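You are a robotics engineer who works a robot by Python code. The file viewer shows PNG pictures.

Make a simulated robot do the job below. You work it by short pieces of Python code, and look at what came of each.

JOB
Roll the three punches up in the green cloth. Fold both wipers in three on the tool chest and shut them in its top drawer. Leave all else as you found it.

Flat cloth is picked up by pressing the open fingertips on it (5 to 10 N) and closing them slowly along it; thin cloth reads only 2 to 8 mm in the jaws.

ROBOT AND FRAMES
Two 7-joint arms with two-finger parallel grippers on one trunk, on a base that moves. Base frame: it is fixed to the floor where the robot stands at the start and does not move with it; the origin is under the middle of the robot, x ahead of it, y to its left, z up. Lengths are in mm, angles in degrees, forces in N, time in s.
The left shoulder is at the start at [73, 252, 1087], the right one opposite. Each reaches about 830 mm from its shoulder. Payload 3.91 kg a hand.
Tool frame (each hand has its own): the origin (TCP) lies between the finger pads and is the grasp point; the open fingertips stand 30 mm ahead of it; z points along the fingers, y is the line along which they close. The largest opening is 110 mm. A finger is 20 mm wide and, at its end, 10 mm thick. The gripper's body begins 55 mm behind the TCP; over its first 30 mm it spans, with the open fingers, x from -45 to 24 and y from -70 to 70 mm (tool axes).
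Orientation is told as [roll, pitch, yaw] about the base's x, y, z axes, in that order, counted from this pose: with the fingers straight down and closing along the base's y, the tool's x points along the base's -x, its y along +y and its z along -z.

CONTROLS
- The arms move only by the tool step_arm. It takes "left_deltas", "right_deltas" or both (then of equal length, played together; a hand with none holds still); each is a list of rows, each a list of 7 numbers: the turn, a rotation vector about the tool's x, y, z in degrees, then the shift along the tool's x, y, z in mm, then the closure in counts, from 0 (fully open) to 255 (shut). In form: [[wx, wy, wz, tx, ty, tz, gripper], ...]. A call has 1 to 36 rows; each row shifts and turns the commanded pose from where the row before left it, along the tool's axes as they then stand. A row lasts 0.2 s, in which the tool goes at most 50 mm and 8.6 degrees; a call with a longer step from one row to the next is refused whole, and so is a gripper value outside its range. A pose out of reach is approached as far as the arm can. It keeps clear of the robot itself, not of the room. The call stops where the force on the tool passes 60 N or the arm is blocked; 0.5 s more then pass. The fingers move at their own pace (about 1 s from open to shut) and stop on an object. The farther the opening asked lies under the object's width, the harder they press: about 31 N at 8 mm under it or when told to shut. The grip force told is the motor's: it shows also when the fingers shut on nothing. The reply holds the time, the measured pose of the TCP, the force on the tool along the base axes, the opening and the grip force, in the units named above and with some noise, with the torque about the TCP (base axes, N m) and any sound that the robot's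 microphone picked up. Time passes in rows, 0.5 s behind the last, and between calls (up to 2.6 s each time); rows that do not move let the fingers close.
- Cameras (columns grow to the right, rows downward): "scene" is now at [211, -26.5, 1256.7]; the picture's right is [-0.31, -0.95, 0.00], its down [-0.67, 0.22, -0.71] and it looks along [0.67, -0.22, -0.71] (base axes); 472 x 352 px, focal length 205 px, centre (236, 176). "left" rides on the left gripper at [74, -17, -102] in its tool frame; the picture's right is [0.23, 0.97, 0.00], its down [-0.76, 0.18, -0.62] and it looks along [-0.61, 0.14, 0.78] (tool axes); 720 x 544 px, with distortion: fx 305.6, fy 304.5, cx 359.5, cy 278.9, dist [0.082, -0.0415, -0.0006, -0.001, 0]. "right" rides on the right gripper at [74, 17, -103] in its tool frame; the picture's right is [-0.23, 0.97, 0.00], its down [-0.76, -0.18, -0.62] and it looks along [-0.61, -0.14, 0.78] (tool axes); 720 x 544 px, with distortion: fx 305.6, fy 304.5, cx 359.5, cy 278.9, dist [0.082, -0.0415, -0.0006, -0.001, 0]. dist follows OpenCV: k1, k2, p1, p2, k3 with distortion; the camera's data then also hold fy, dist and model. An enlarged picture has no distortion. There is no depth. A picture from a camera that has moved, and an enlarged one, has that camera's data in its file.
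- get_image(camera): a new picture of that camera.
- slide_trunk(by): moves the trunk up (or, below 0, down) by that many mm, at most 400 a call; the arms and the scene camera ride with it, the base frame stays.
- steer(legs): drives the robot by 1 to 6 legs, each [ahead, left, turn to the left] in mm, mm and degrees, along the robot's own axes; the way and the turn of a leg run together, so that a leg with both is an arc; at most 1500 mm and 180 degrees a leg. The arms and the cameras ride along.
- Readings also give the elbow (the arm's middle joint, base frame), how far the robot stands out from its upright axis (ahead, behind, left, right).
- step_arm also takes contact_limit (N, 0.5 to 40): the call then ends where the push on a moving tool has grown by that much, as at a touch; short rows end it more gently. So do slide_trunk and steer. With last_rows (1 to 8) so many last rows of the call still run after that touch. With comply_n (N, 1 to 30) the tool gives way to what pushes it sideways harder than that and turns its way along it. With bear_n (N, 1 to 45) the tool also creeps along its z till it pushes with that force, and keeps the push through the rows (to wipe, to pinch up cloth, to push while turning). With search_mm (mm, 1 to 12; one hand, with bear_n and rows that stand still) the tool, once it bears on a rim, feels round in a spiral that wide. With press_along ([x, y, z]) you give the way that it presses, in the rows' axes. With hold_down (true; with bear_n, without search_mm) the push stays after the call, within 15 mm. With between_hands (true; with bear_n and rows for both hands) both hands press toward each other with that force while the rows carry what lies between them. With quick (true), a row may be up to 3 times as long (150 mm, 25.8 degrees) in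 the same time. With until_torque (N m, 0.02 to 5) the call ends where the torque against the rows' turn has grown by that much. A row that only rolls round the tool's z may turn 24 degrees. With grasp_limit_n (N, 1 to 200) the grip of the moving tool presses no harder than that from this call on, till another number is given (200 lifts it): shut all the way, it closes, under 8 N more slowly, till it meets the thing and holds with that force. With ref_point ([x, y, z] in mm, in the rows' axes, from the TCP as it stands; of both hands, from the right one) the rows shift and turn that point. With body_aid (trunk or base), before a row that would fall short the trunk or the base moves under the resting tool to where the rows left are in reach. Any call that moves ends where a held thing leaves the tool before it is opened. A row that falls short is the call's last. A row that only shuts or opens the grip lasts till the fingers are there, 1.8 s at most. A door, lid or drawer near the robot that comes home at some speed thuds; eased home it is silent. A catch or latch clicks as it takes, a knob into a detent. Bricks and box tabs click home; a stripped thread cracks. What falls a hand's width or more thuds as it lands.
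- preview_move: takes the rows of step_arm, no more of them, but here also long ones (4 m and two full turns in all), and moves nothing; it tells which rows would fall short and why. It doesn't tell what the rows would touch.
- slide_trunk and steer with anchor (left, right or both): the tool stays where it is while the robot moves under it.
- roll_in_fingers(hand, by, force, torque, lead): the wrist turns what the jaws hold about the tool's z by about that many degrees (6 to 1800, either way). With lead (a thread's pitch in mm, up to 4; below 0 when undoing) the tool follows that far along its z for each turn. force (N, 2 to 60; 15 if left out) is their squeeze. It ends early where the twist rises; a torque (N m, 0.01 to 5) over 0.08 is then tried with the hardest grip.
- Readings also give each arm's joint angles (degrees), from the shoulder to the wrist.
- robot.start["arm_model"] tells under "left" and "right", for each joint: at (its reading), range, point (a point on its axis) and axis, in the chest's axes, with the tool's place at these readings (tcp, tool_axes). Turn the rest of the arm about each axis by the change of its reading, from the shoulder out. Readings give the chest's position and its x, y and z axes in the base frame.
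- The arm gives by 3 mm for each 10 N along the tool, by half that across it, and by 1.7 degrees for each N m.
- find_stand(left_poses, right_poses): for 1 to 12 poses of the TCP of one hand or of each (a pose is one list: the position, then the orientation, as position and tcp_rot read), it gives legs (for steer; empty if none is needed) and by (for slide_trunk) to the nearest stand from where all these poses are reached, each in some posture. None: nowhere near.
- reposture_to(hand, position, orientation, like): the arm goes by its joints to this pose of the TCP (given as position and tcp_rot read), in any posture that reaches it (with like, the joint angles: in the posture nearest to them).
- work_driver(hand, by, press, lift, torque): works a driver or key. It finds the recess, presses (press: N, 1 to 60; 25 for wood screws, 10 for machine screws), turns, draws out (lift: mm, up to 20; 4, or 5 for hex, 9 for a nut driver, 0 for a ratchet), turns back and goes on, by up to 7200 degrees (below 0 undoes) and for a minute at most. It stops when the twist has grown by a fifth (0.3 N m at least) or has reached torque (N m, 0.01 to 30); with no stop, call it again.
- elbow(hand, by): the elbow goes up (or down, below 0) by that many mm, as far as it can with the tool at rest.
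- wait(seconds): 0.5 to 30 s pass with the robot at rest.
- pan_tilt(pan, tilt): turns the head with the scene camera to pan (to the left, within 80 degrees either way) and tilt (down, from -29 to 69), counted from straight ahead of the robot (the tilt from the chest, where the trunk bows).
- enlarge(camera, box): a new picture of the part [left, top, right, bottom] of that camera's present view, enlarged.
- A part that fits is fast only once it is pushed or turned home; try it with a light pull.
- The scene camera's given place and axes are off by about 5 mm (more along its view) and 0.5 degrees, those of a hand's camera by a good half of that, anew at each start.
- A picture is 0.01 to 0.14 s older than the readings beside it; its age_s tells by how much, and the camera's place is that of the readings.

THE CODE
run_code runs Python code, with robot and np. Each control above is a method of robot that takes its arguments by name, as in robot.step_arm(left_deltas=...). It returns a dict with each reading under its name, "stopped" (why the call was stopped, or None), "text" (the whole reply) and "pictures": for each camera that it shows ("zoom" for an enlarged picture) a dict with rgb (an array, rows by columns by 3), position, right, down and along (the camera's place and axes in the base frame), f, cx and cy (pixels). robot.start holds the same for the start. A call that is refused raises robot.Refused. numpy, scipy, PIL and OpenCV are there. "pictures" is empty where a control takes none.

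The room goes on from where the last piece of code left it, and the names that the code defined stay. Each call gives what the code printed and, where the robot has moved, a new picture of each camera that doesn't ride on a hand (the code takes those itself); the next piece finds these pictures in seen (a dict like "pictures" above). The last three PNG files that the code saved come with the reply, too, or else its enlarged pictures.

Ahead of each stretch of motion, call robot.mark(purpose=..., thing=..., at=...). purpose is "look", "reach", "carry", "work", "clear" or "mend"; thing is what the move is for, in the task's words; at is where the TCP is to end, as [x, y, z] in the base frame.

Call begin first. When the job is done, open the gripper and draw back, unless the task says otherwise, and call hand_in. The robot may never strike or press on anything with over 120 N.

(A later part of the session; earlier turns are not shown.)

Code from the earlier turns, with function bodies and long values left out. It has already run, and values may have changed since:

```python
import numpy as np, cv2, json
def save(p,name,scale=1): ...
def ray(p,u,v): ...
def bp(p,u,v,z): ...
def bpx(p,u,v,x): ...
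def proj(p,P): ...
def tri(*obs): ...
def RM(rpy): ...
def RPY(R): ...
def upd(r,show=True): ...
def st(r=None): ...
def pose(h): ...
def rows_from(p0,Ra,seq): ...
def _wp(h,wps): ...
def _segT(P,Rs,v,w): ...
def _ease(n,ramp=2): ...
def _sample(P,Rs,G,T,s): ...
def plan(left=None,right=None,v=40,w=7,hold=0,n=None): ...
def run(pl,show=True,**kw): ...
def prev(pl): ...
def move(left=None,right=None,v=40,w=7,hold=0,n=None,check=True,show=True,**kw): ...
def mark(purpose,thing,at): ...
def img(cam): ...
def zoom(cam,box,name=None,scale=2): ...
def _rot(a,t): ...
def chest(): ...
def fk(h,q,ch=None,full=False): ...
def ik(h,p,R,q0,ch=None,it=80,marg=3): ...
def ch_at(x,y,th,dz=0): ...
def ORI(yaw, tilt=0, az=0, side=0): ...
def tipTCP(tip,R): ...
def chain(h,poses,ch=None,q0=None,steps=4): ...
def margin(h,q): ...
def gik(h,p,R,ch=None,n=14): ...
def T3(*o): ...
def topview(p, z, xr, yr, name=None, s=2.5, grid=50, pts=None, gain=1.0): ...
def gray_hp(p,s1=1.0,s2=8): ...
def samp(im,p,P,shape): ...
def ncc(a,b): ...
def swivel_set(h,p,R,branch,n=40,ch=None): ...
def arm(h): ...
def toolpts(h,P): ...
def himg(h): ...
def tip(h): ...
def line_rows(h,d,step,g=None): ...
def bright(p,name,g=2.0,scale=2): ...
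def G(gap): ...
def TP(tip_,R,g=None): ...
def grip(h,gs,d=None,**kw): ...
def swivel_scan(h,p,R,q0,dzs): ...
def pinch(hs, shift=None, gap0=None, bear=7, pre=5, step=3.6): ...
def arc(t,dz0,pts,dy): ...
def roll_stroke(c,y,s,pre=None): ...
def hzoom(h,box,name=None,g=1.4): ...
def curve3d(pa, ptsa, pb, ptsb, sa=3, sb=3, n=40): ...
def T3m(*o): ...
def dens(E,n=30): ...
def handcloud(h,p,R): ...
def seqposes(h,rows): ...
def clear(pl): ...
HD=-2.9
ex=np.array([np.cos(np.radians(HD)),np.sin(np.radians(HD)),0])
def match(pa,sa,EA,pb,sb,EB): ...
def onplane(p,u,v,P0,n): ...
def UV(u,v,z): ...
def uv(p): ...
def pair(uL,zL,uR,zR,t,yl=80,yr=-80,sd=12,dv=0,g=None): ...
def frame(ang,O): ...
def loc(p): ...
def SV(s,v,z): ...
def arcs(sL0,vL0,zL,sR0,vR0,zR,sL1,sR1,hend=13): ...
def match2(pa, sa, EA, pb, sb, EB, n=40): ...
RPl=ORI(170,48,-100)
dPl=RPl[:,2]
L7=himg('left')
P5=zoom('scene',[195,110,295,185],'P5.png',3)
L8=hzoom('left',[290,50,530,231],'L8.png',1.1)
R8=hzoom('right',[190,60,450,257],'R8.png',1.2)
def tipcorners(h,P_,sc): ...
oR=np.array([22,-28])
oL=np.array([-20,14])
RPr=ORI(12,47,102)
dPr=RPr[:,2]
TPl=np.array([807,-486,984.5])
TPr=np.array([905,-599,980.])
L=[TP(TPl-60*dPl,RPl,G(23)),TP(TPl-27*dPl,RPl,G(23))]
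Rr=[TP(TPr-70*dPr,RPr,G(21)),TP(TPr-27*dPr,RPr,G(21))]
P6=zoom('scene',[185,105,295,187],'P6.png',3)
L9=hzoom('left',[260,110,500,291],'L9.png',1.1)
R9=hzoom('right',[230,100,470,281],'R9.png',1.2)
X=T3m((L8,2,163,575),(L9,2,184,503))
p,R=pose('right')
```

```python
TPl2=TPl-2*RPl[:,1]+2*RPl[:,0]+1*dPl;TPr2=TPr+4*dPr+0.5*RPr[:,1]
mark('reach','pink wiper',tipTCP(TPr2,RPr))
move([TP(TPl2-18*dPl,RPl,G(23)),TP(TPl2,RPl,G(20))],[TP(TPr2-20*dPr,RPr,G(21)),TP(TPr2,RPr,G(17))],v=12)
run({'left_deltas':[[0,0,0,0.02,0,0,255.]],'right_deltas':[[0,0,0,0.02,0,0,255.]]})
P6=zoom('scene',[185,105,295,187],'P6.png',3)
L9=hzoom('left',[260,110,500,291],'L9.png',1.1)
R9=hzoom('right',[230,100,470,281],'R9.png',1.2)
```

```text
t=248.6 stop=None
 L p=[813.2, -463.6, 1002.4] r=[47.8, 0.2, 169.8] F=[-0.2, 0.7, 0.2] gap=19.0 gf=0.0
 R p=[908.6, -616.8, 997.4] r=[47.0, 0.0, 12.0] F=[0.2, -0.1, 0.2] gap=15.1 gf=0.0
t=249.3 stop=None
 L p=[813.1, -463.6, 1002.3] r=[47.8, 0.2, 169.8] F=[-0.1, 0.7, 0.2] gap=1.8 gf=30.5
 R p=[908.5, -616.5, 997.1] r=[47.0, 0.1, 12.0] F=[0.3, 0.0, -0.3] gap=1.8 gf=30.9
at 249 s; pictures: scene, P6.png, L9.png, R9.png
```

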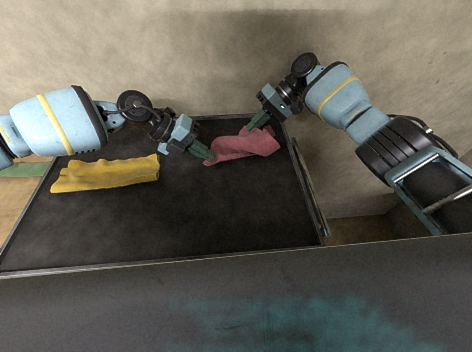

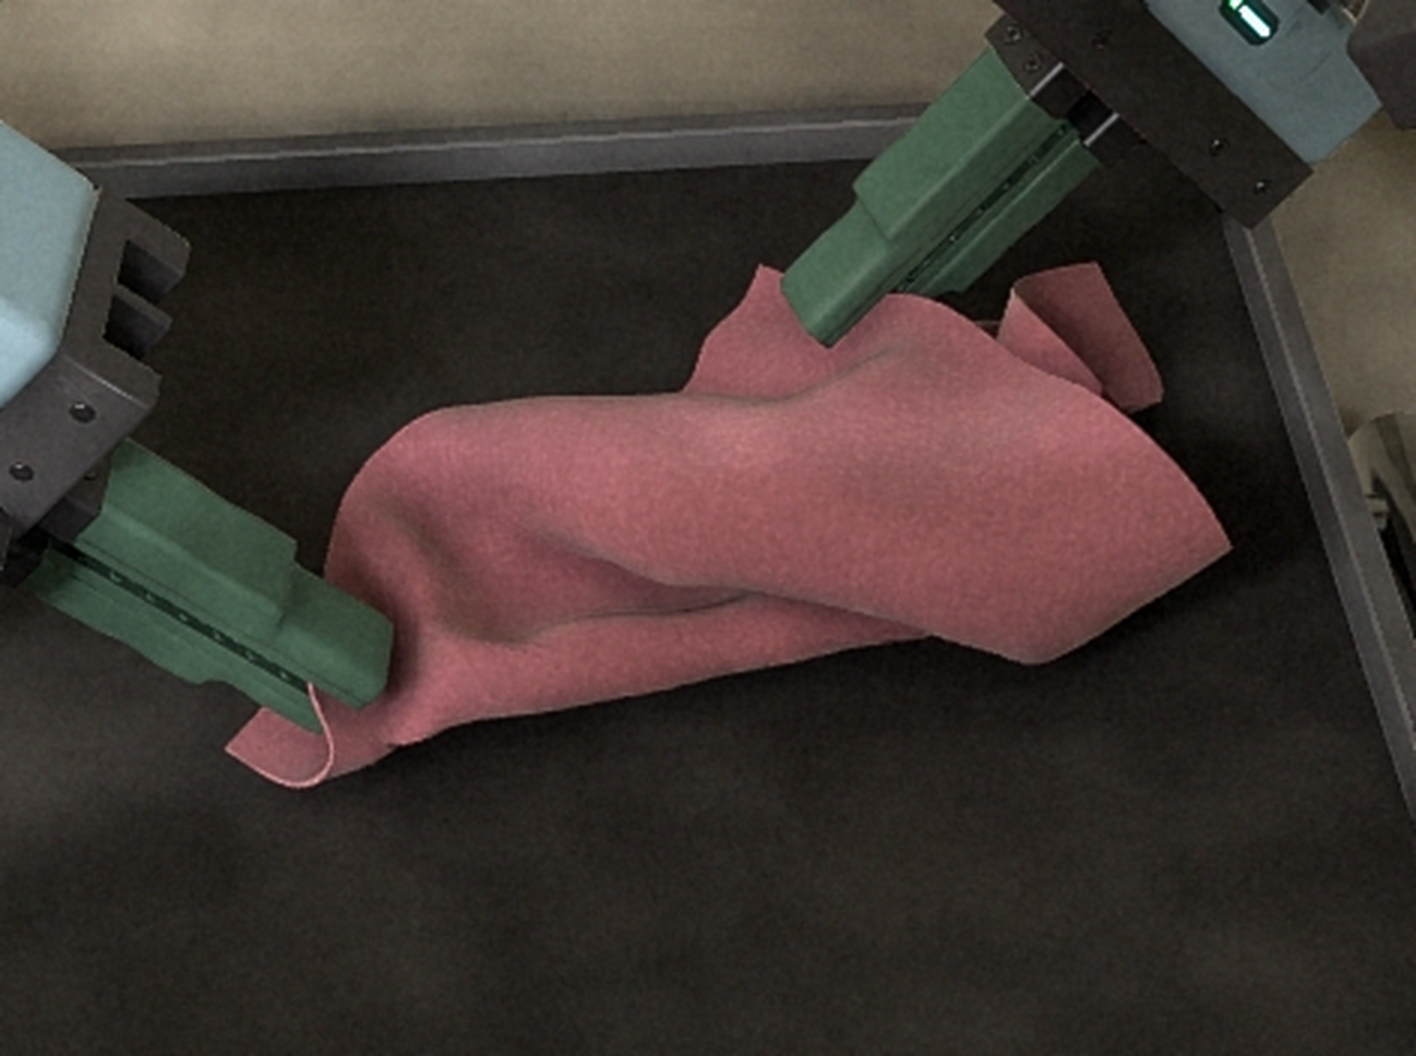

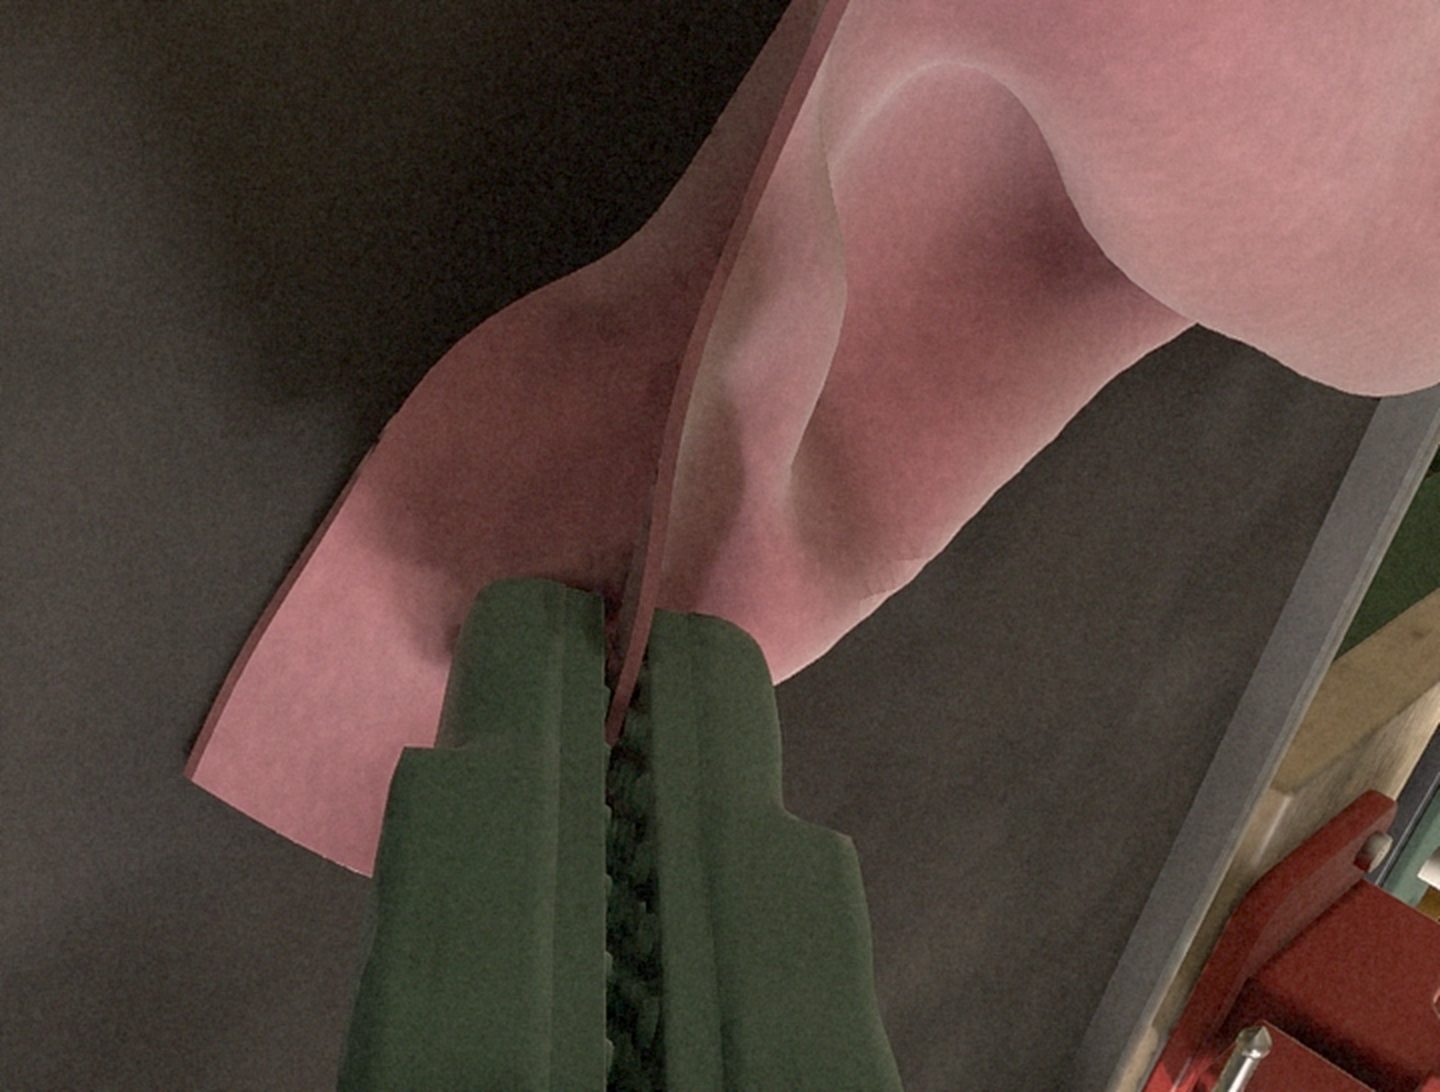

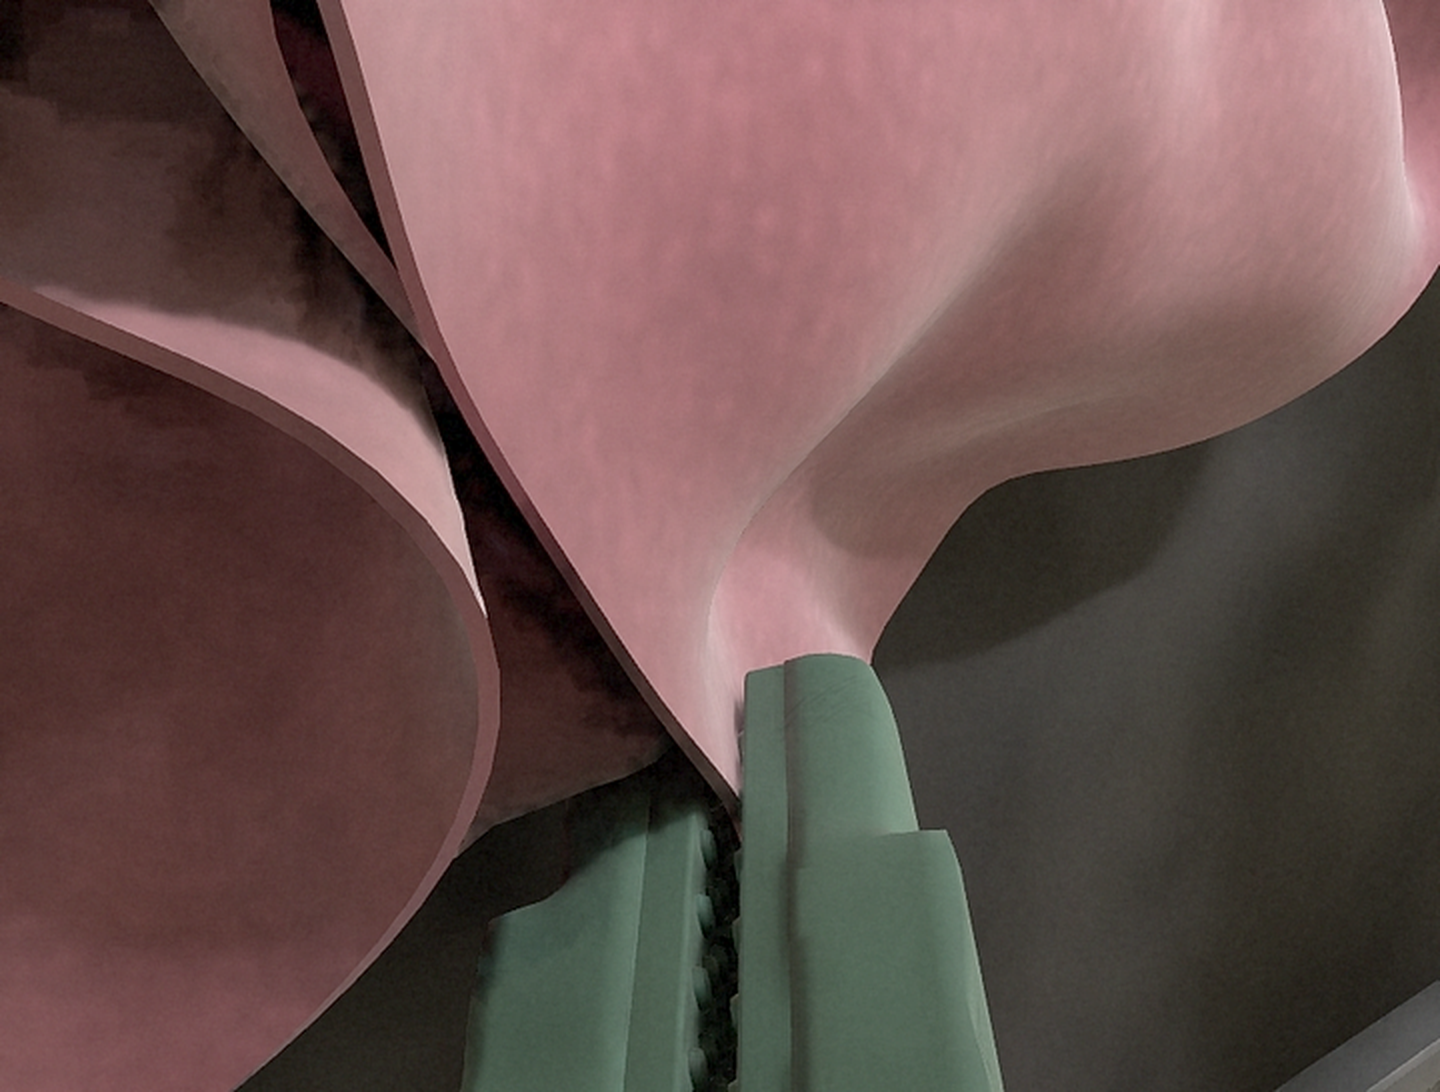

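```python
import inspect
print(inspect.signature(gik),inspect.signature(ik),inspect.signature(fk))
L=[TP([795,-478,1050],ORI(158,40,-92)),TP([748,-455,1175],ORI(120,28,-48)),TP([705,-446,1288],ORI(88,30,HD,-10))]
Rr=[TP([870,-606,1048],ORI(20,48,100)),TP([768,-620,1165],ORI(55,52,90)),TP([696,-620,1273],ORI(88,56,82))]
pl=plan(L,Rr,v=30);clear(pl);print(prev(pl))
print('bench things',[bp(L7,u/2,v/2,z).round() for u,v,z in[(1088,332,900)]])
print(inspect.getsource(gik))
```

```text
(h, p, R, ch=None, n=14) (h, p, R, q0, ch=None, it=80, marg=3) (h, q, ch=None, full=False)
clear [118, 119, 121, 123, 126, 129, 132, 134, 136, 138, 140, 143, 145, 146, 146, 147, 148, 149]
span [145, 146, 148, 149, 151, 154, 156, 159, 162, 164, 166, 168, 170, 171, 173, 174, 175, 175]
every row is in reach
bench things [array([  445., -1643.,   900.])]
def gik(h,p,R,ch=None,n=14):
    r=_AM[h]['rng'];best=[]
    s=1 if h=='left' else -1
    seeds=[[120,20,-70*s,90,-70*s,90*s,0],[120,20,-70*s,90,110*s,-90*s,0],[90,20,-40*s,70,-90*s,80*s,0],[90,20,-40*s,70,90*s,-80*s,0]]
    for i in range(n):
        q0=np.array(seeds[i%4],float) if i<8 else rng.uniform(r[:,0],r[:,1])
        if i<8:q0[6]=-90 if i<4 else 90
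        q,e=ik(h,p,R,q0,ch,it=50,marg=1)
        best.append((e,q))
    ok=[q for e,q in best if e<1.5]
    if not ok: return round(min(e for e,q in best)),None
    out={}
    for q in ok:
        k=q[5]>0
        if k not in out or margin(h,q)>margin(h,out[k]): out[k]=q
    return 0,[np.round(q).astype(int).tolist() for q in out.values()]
at 249 s; pictures: scene
```

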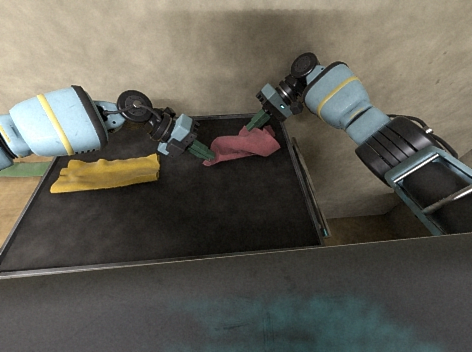

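```python
mark('work','pink wiper',L[-1][0])
move(L,Rr,v=30)
arm('left');arm('right')
S0=img('scene');save(S0,'S0.png',2)
L7=himg('left');bright(L7,'L7.png',1.1)
R7=himg('right');bright(R7,'R7.png',1.2)
```

```text
t=253.4 stop=None
 L p=[690.3, -440.7, 1313.7] r=[-30.2, 9.1, 82.8] F=[0.5, -2.5, -1.0] gap=1.8 gf=30.8
 R p=[692.1, -645.8, 1289.9] r=[-9.0, -55.9, 92.8] F=[0.2, 3.3, -0.2] gap=1.8 gf=31.0
left [148.3, 31.1, -94.0, 117.2, -75.1, 77.5, -4.2] elbow [563.0, -96.9, 1454.0] wrist [ 598.8 -403.  1476.5] chest [315.0, -484.6, 1244.4]
right [77.9, 42.9, -25.5, 117.2, 109.9, -84.9, -18.1] elbow [553.6, -965.0, 1160.0] wrist [ 669.7 -802.3 1395.1] chest [315.0, -484.6, 1244.4]
at 255 s; pictures: scene, S0.png, L7.png, R7.png
```

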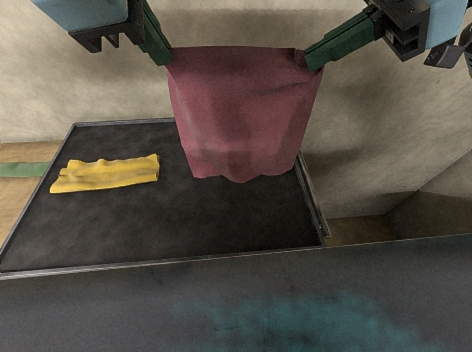

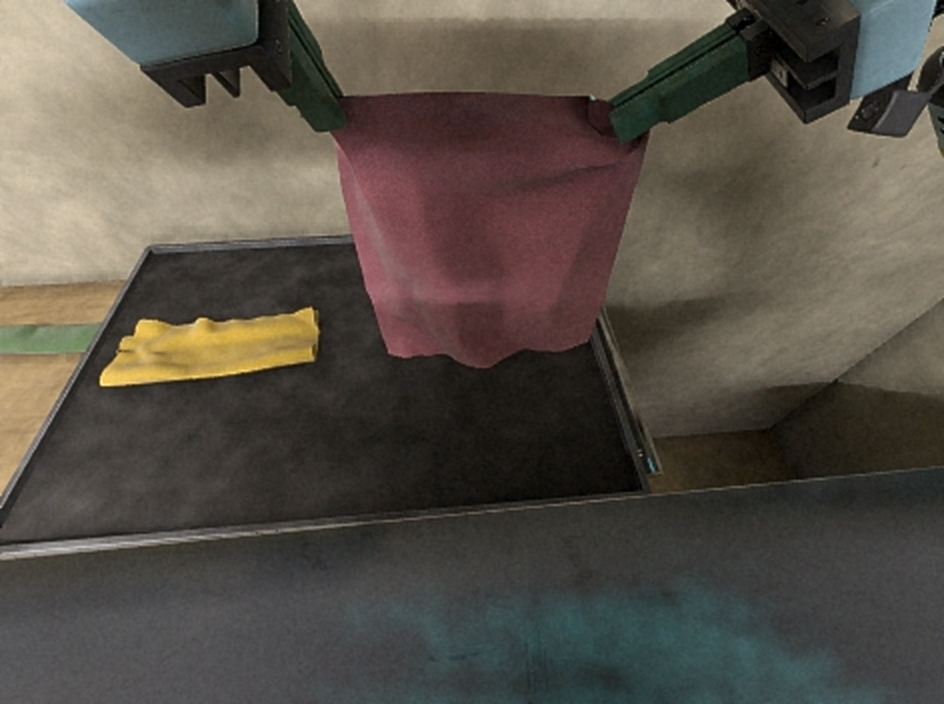

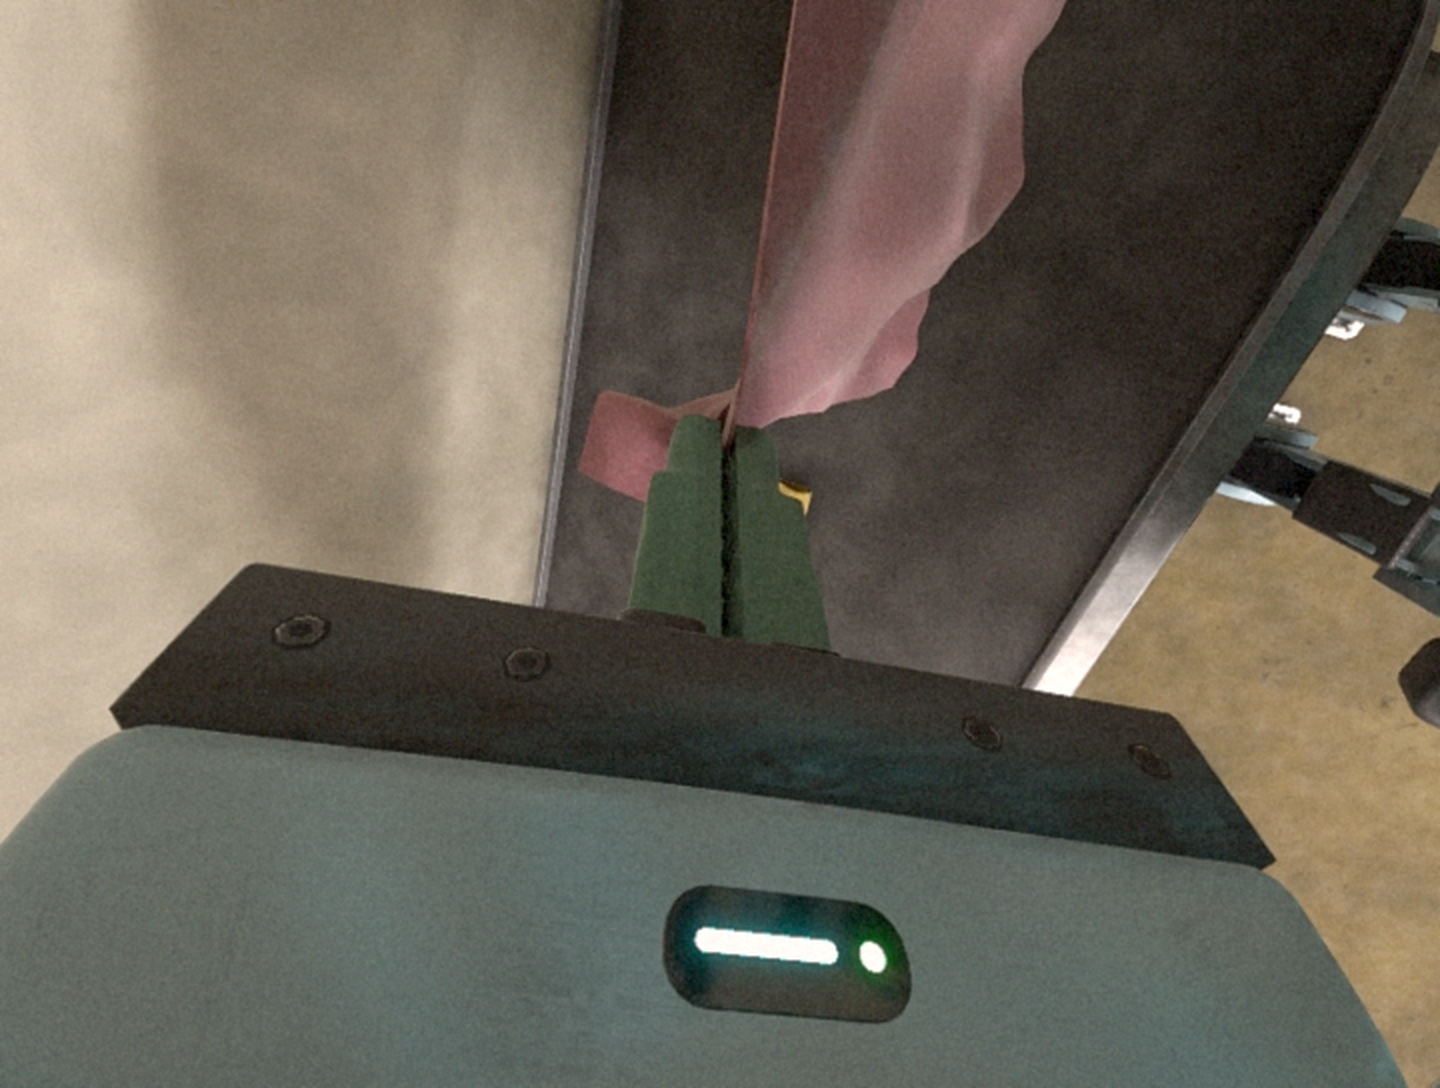

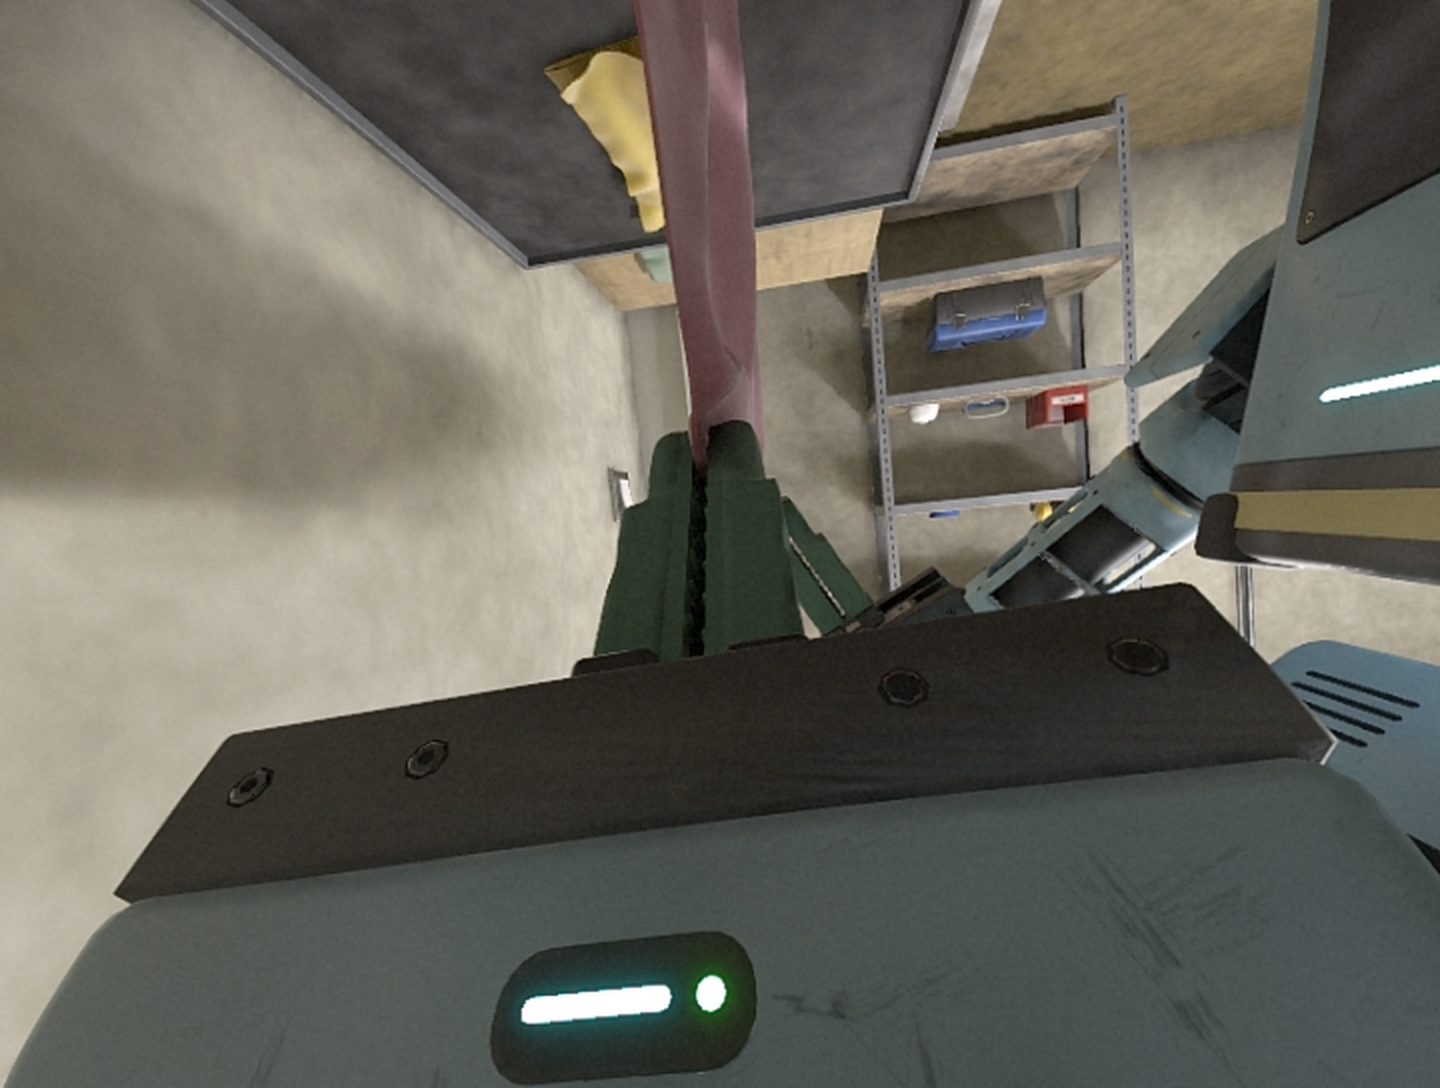

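```python
Y8=zoom('scene',[140,35,350,192],'Y8.png',3)
L8=hzoom('left',[270,40,570,267],'L8.png',1.1)
print(tip('left'),tip('right'))
```

```text
[ 704.8 -446.7 1288.1] [ 695.6 -621.1 1273.3]
at 256 s; pictures: Y8.png, L8.png
```

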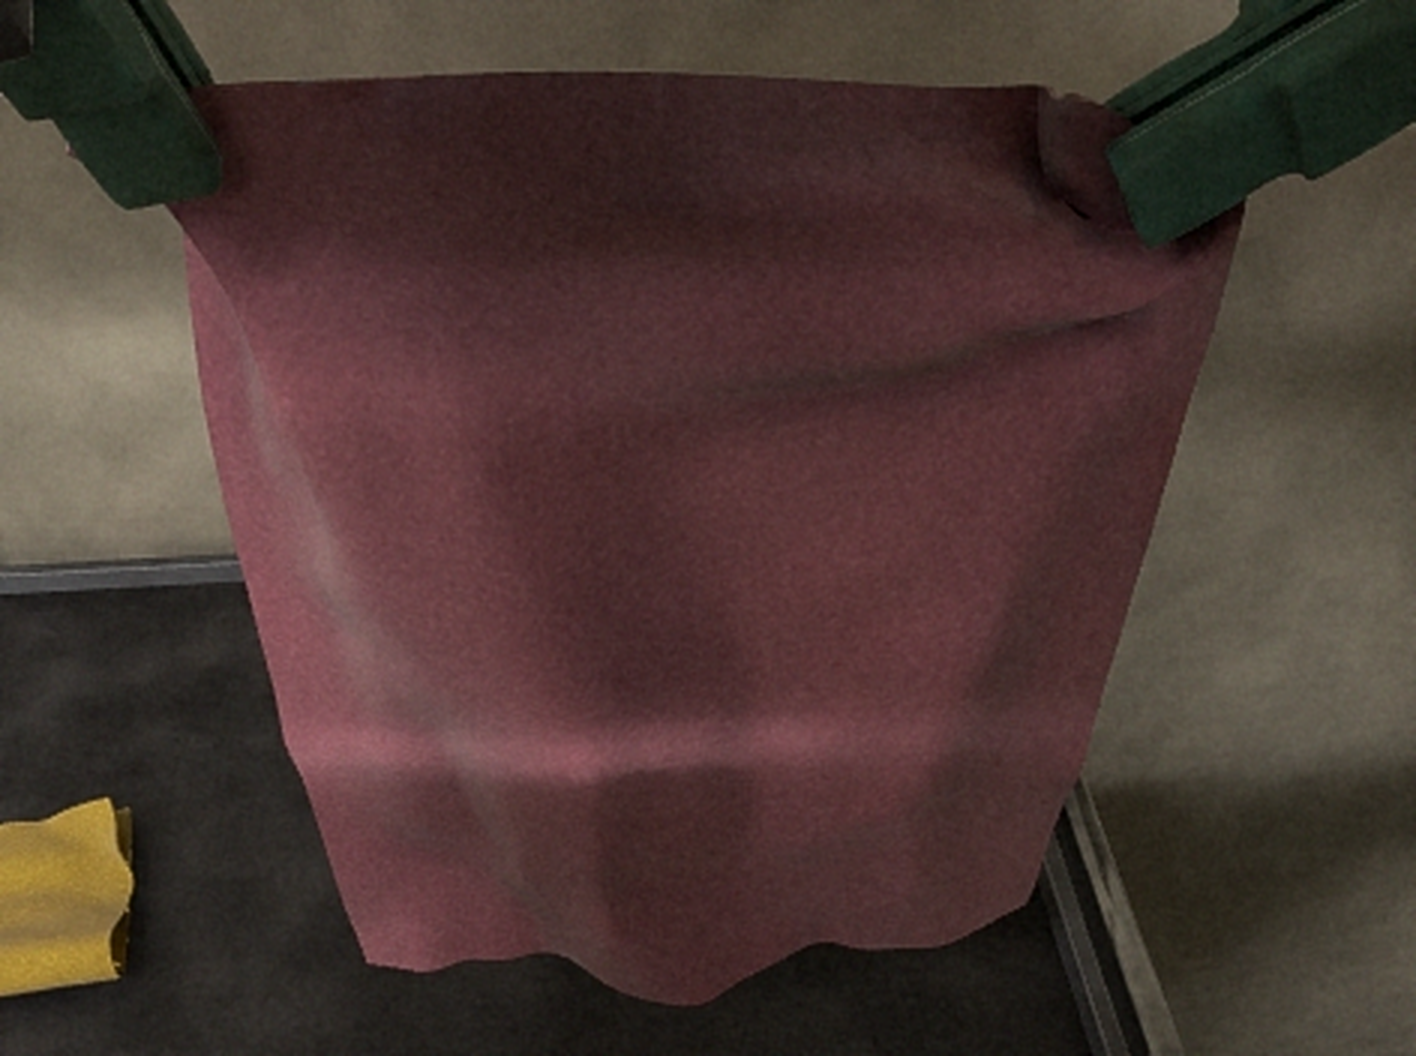

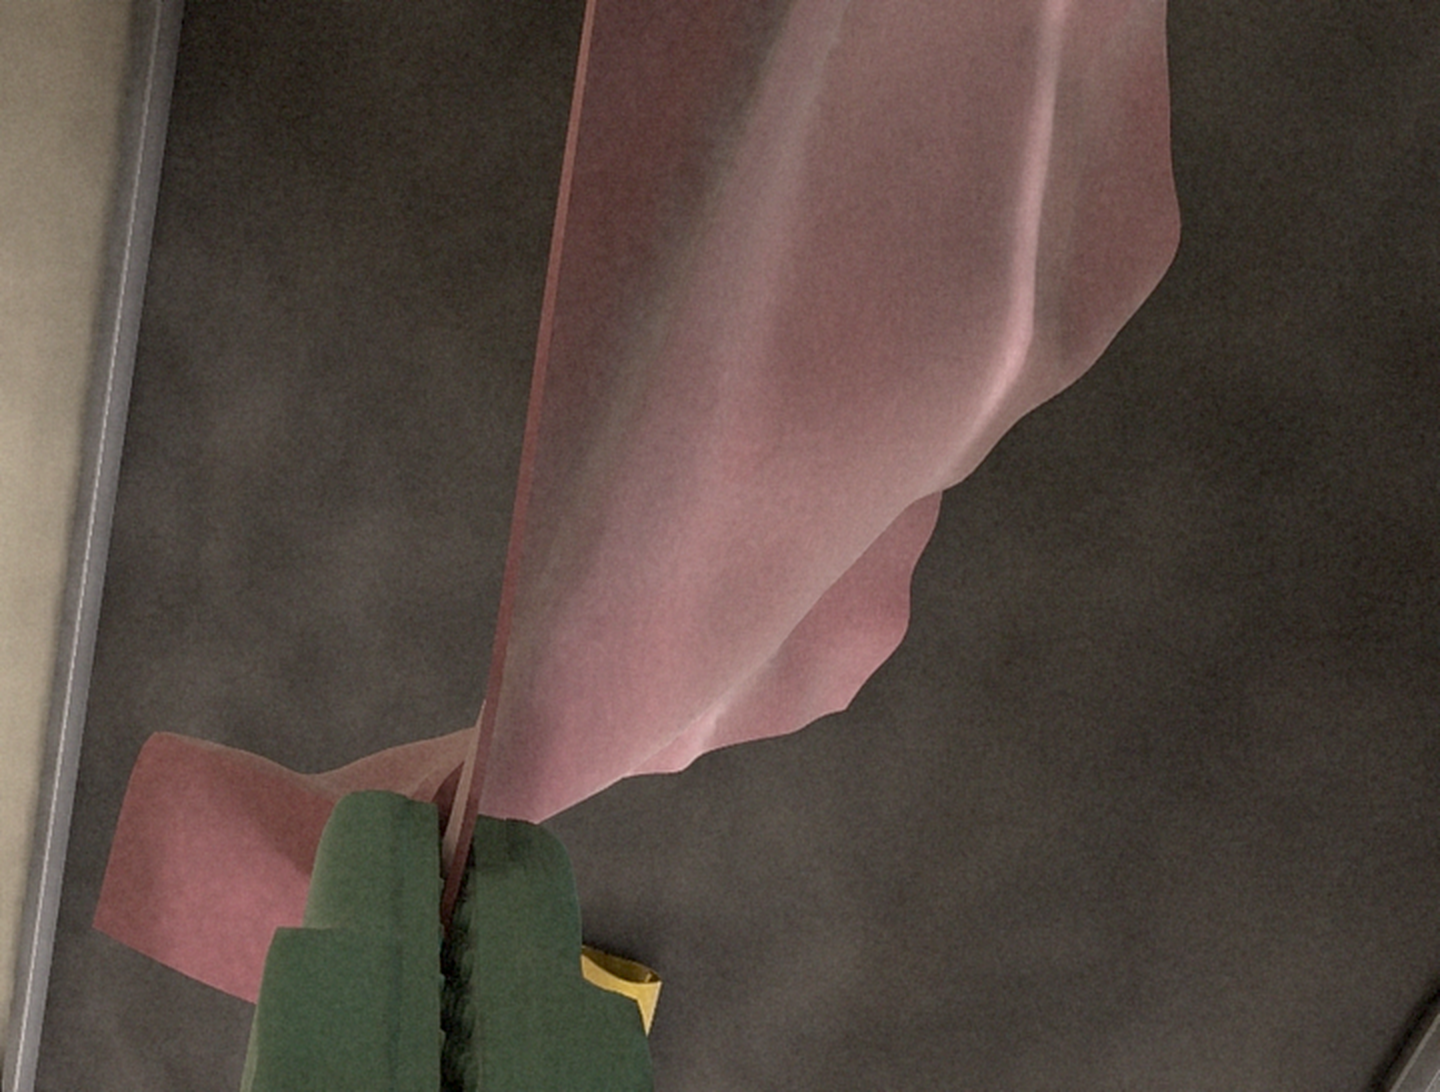

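```python
print('BL',T3m((L8,2,848,710),(Y8,3,367,963)),'mid',T3m((L8,2,1180,230),(Y8,3,690,1005)))
for q in[(367,963),(690,1005),(940,945),(1030,903),(1245,205),(190,280)]:
    X=onplane(Y8,q[0]/3,q[1]/3,[706,-530,0],ex);print(q,X.round(),uv(X))
print(uv(tip('left')),uv(tip('right')))
print(uv(bp(S0,648/2,490/2,975)),uv(bp(S0,565/2,225/2,975)),uv(bp(S0,320/2,358/2,968)))
```

```text
BL (array([ 722.2, -437. , 1011.4]), [2.0, 2.0]) mid (array([ 683.3, -548.4, 1021.7]), [3.7, 3.7])
(367, 963) [ 711. -437. 1027.] [ 731.9 -400.9 1027.1]
(690, 1005) [ 705. -549.  988.] [ 731.9 -512.5  987.8]
(940, 945) [ 701. -637. 1015.] [ 731.9 -600.9 1015.3]
(1030, 903) [ 699. -665. 1037.] [ 731.9 -628.5 1036.7]
(1245, 205) [ 700. -656. 1271.] [ 731.9 -620.  1270.7]
(190, 280) [ 711. -441. 1264.] [ 731.9 -404.1 1264.3]
[ 726.5 -410.4 1288.1] [ 726.1 -585.1 1273.3]
[ 573.8 -670.   975. ] [1021.  -678.5  975. ] [ 779.8 -299.4  968. ]
at 256 s; pictures: none, as the robot has not moved
```

```python
vL,vR=-389,-562
L=[TP(UV(682,vL,1258),ORI(100,22,HD,-10)),TP(UV(717,vL,1227),ORI(103,20,HD,-10)),TP(UV(809,vL,1130),ORI(103,14,HD,-10)),TP(UV(895,vL,1048),ORI(100,8,HD,-10)),TP(UV(933,vL,1018),ORI(98,4,HD,-10))]
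Rr=[TP(UV(682,vR,1242),ORI(85,56,84)),TP(UV(717,vR,1211),ORI(82,56,84)),TP(UV(803,vR,1120),ORI(72,54,84)),TP(UV(882,vR,1044),ORI(60,52,82)),TP(UV(917,vR,1014),ORI(52,50,80))]
pl=plan(L,Rr,v=22);clear(pl);print(prev(pl))
mark('work','pink wiper',L[-1][0])
move(L[:1],Rr[:1],v=20)
move(L[1:],Rr[1:],v=22)
Y8=zoom('scene',[150,85,350,234],'Y8.png',3)
topview(Y8,966,(620,980),(-720,-340),'T.png',s=3)
L7=himg('left');bright(L7,'L7.png',1.1)
R7=himg('right');bright(R7,'R7.png',1.2)
print(tip('left'),tip('right'));arm('right')
```

```text
clear [150, 150, 152, 154, 153, 153, 153, 152, 151, 150, 148, 147, 145, 143, 142, 140, 138, 136, 133, 131, 130]
span [175, 175, 174, 174, 174, 174, 174, 174, 174, 174, 173, 173, 173, 173, 173, 173, 174, 174, 174, 174, 174]
every row is in reach
t=257.6 stop=None
 L p=[651.0, -416.3, 1285.3] r=[-19.8, 14.0, 95.4] F=[0.4, -2.1, -0.5] gap=1.8 gf=30.9
 R p=[649.7, -620.4, 1258.5] r=[-1.9, -55.8, 86.1] F=[0.6, 2.4, -0.2] gap=1.8 gf=31.1
t=261.7 stop=None
 L p=[910.2, -430.3, 1046.9] r=[-2.0, 10.6, 97.6] F=[-0.7, -2.6, 0.2] gap=1.8 gf=31.2
 R p=[883.0, -630.1, 1030.9] r=[29.7, -42.5, 40.4] F=[0.7, 2.5, 0.0] gap=1.8 gf=30.8
[ 912.  -435.6 1017.4] [ 886.8 -607.4 1011.7]
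right [67.1, 27.2, -41.9, 74.8, 91.0, -76.1, -25.5] elbow [578.9, -883.1, 1083.8] wrist [ 859.1 -774.8 1152.6] chest [314.5, -484.6, 1245.1]
at 262 s; pictures: scene, T.png, L7.png, R7.png
```

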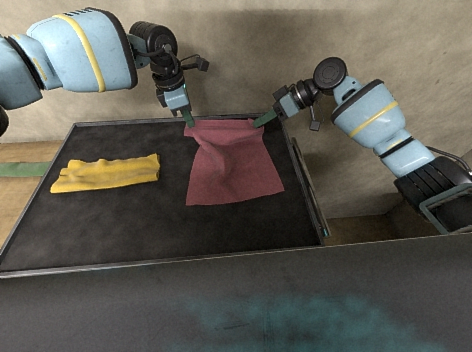

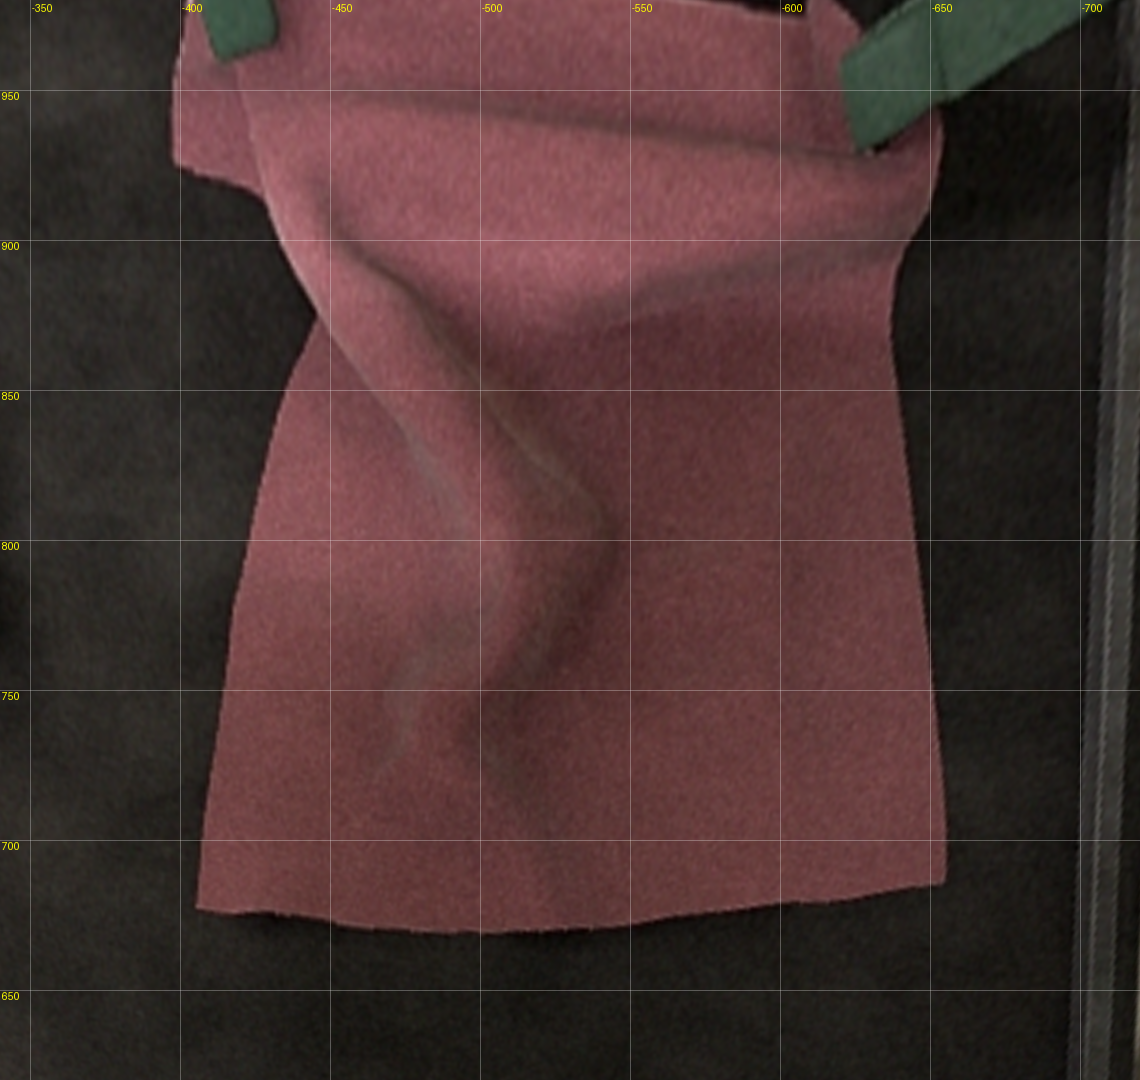

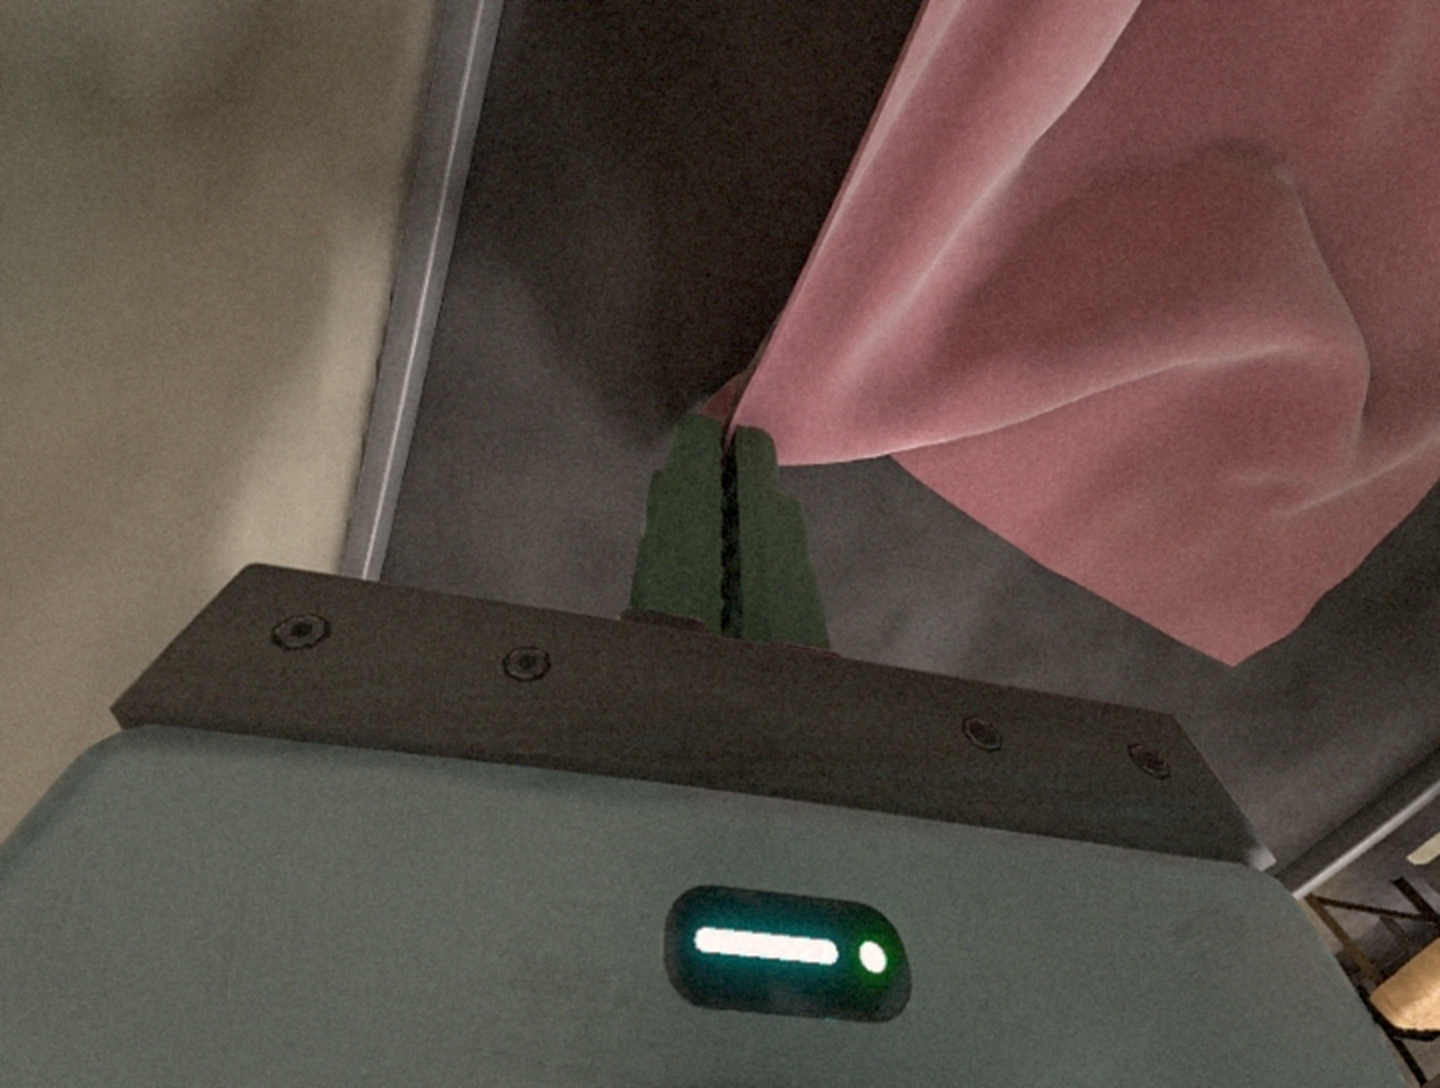

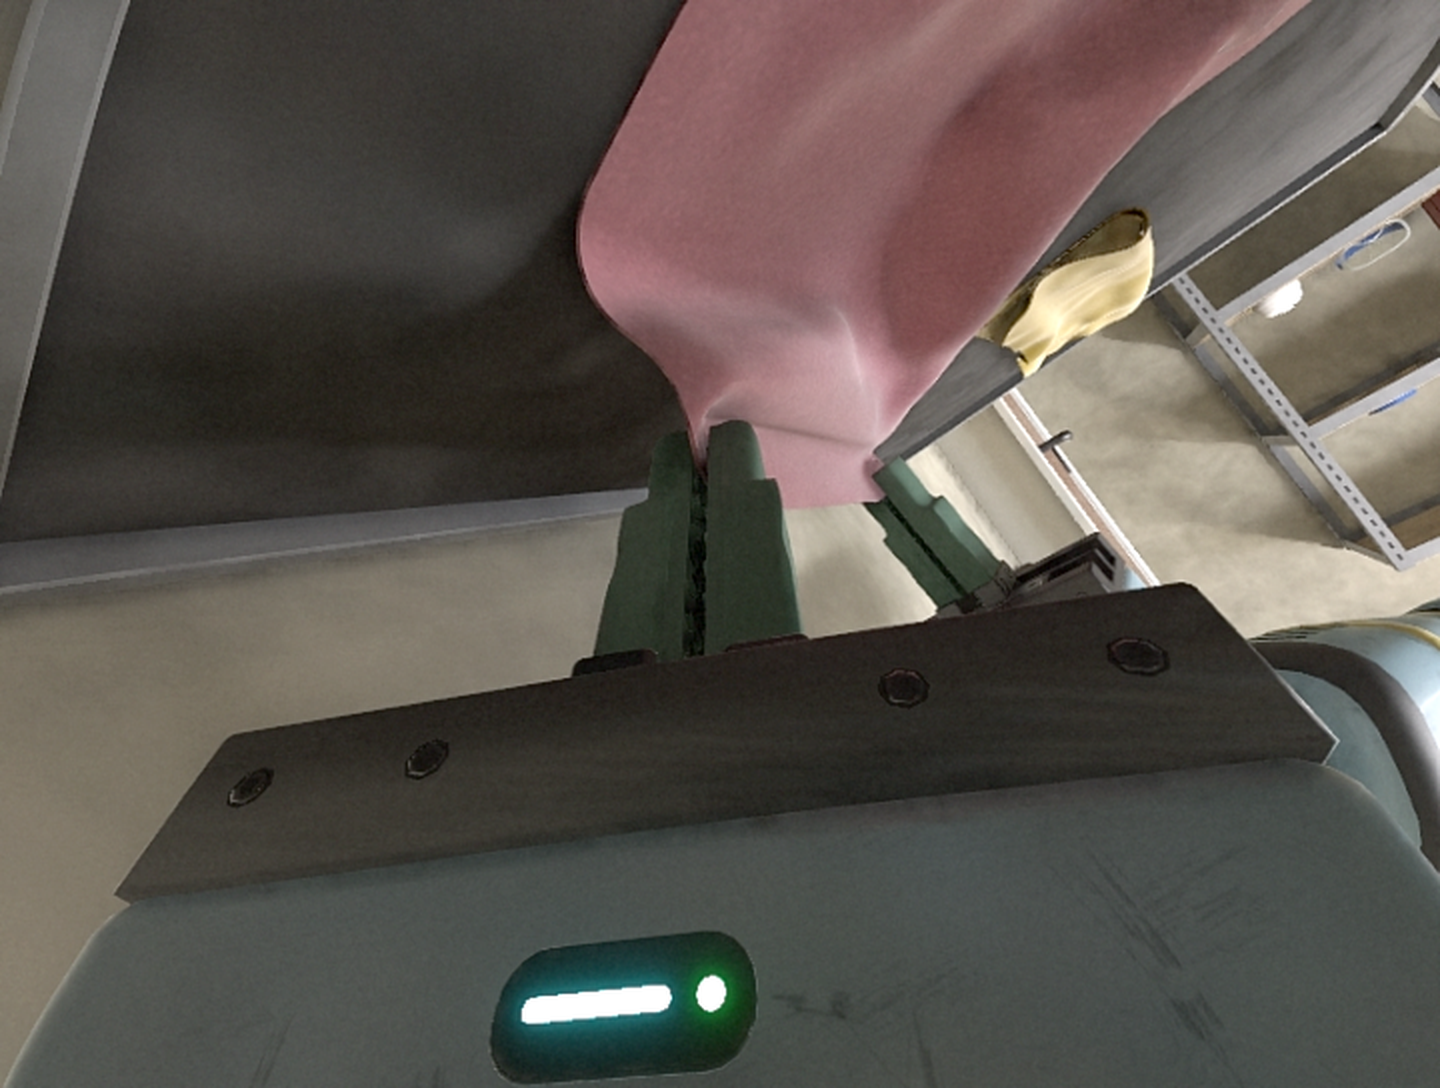

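```python
tl=tip('left');tr=tip('right');de=tl-tr;de[2]=0;de/=np.linalg.norm(de);print(de)
mark('mend','pink wiper',tl+36*de+[0,0,28])
r=move([TP(tl+[0,0,-1],ORI(88,4,HD,-10))],None,v=8,w=3,hold=2,grasp_limit_n=2)
r=move([TP(tl+18*de+[0,0,-2],ORI(85,4,HD,-10))],None,v=4,contact_limit=10)
L7=himg('left');bright(L7,'L7.png',1.1)
Y8=zoom('scene',[160,95,290,192],'Y8.png',3)
print(tip('left'))
```

```text
[0.1 1.  0. ]
t=263.4 stop=None
 L p=[910.4, -430.2, 1046.5] r=[-3.8, 9.7, 87.7] F=[-0.5, -1.7, 0.0] gap=2.3 gf=2.6
 R p=[882.9, -630.5, 1031.4] r=[29.6, -42.4, 40.4] F=[0.5, 1.8, -0.1] gap=1.8 gf=30.8
t=265.1 stop=None
 L p=[912.9, -412.8, 1044.6] r=[-4.3, 10.2, 84.0] F=[-0.9, -3.3, 0.5] gap=2.1 gf=2.2
 R p=[882.8, -629.6, 1031.7] r=[29.7, -42.5, 40.4] F=[0.9, 3.2, -0.4] gap=1.8 gf=30.5
[ 914.6 -418.3 1015.2]
at 265 s; pictures: scene, L7.png, Y8.png
```

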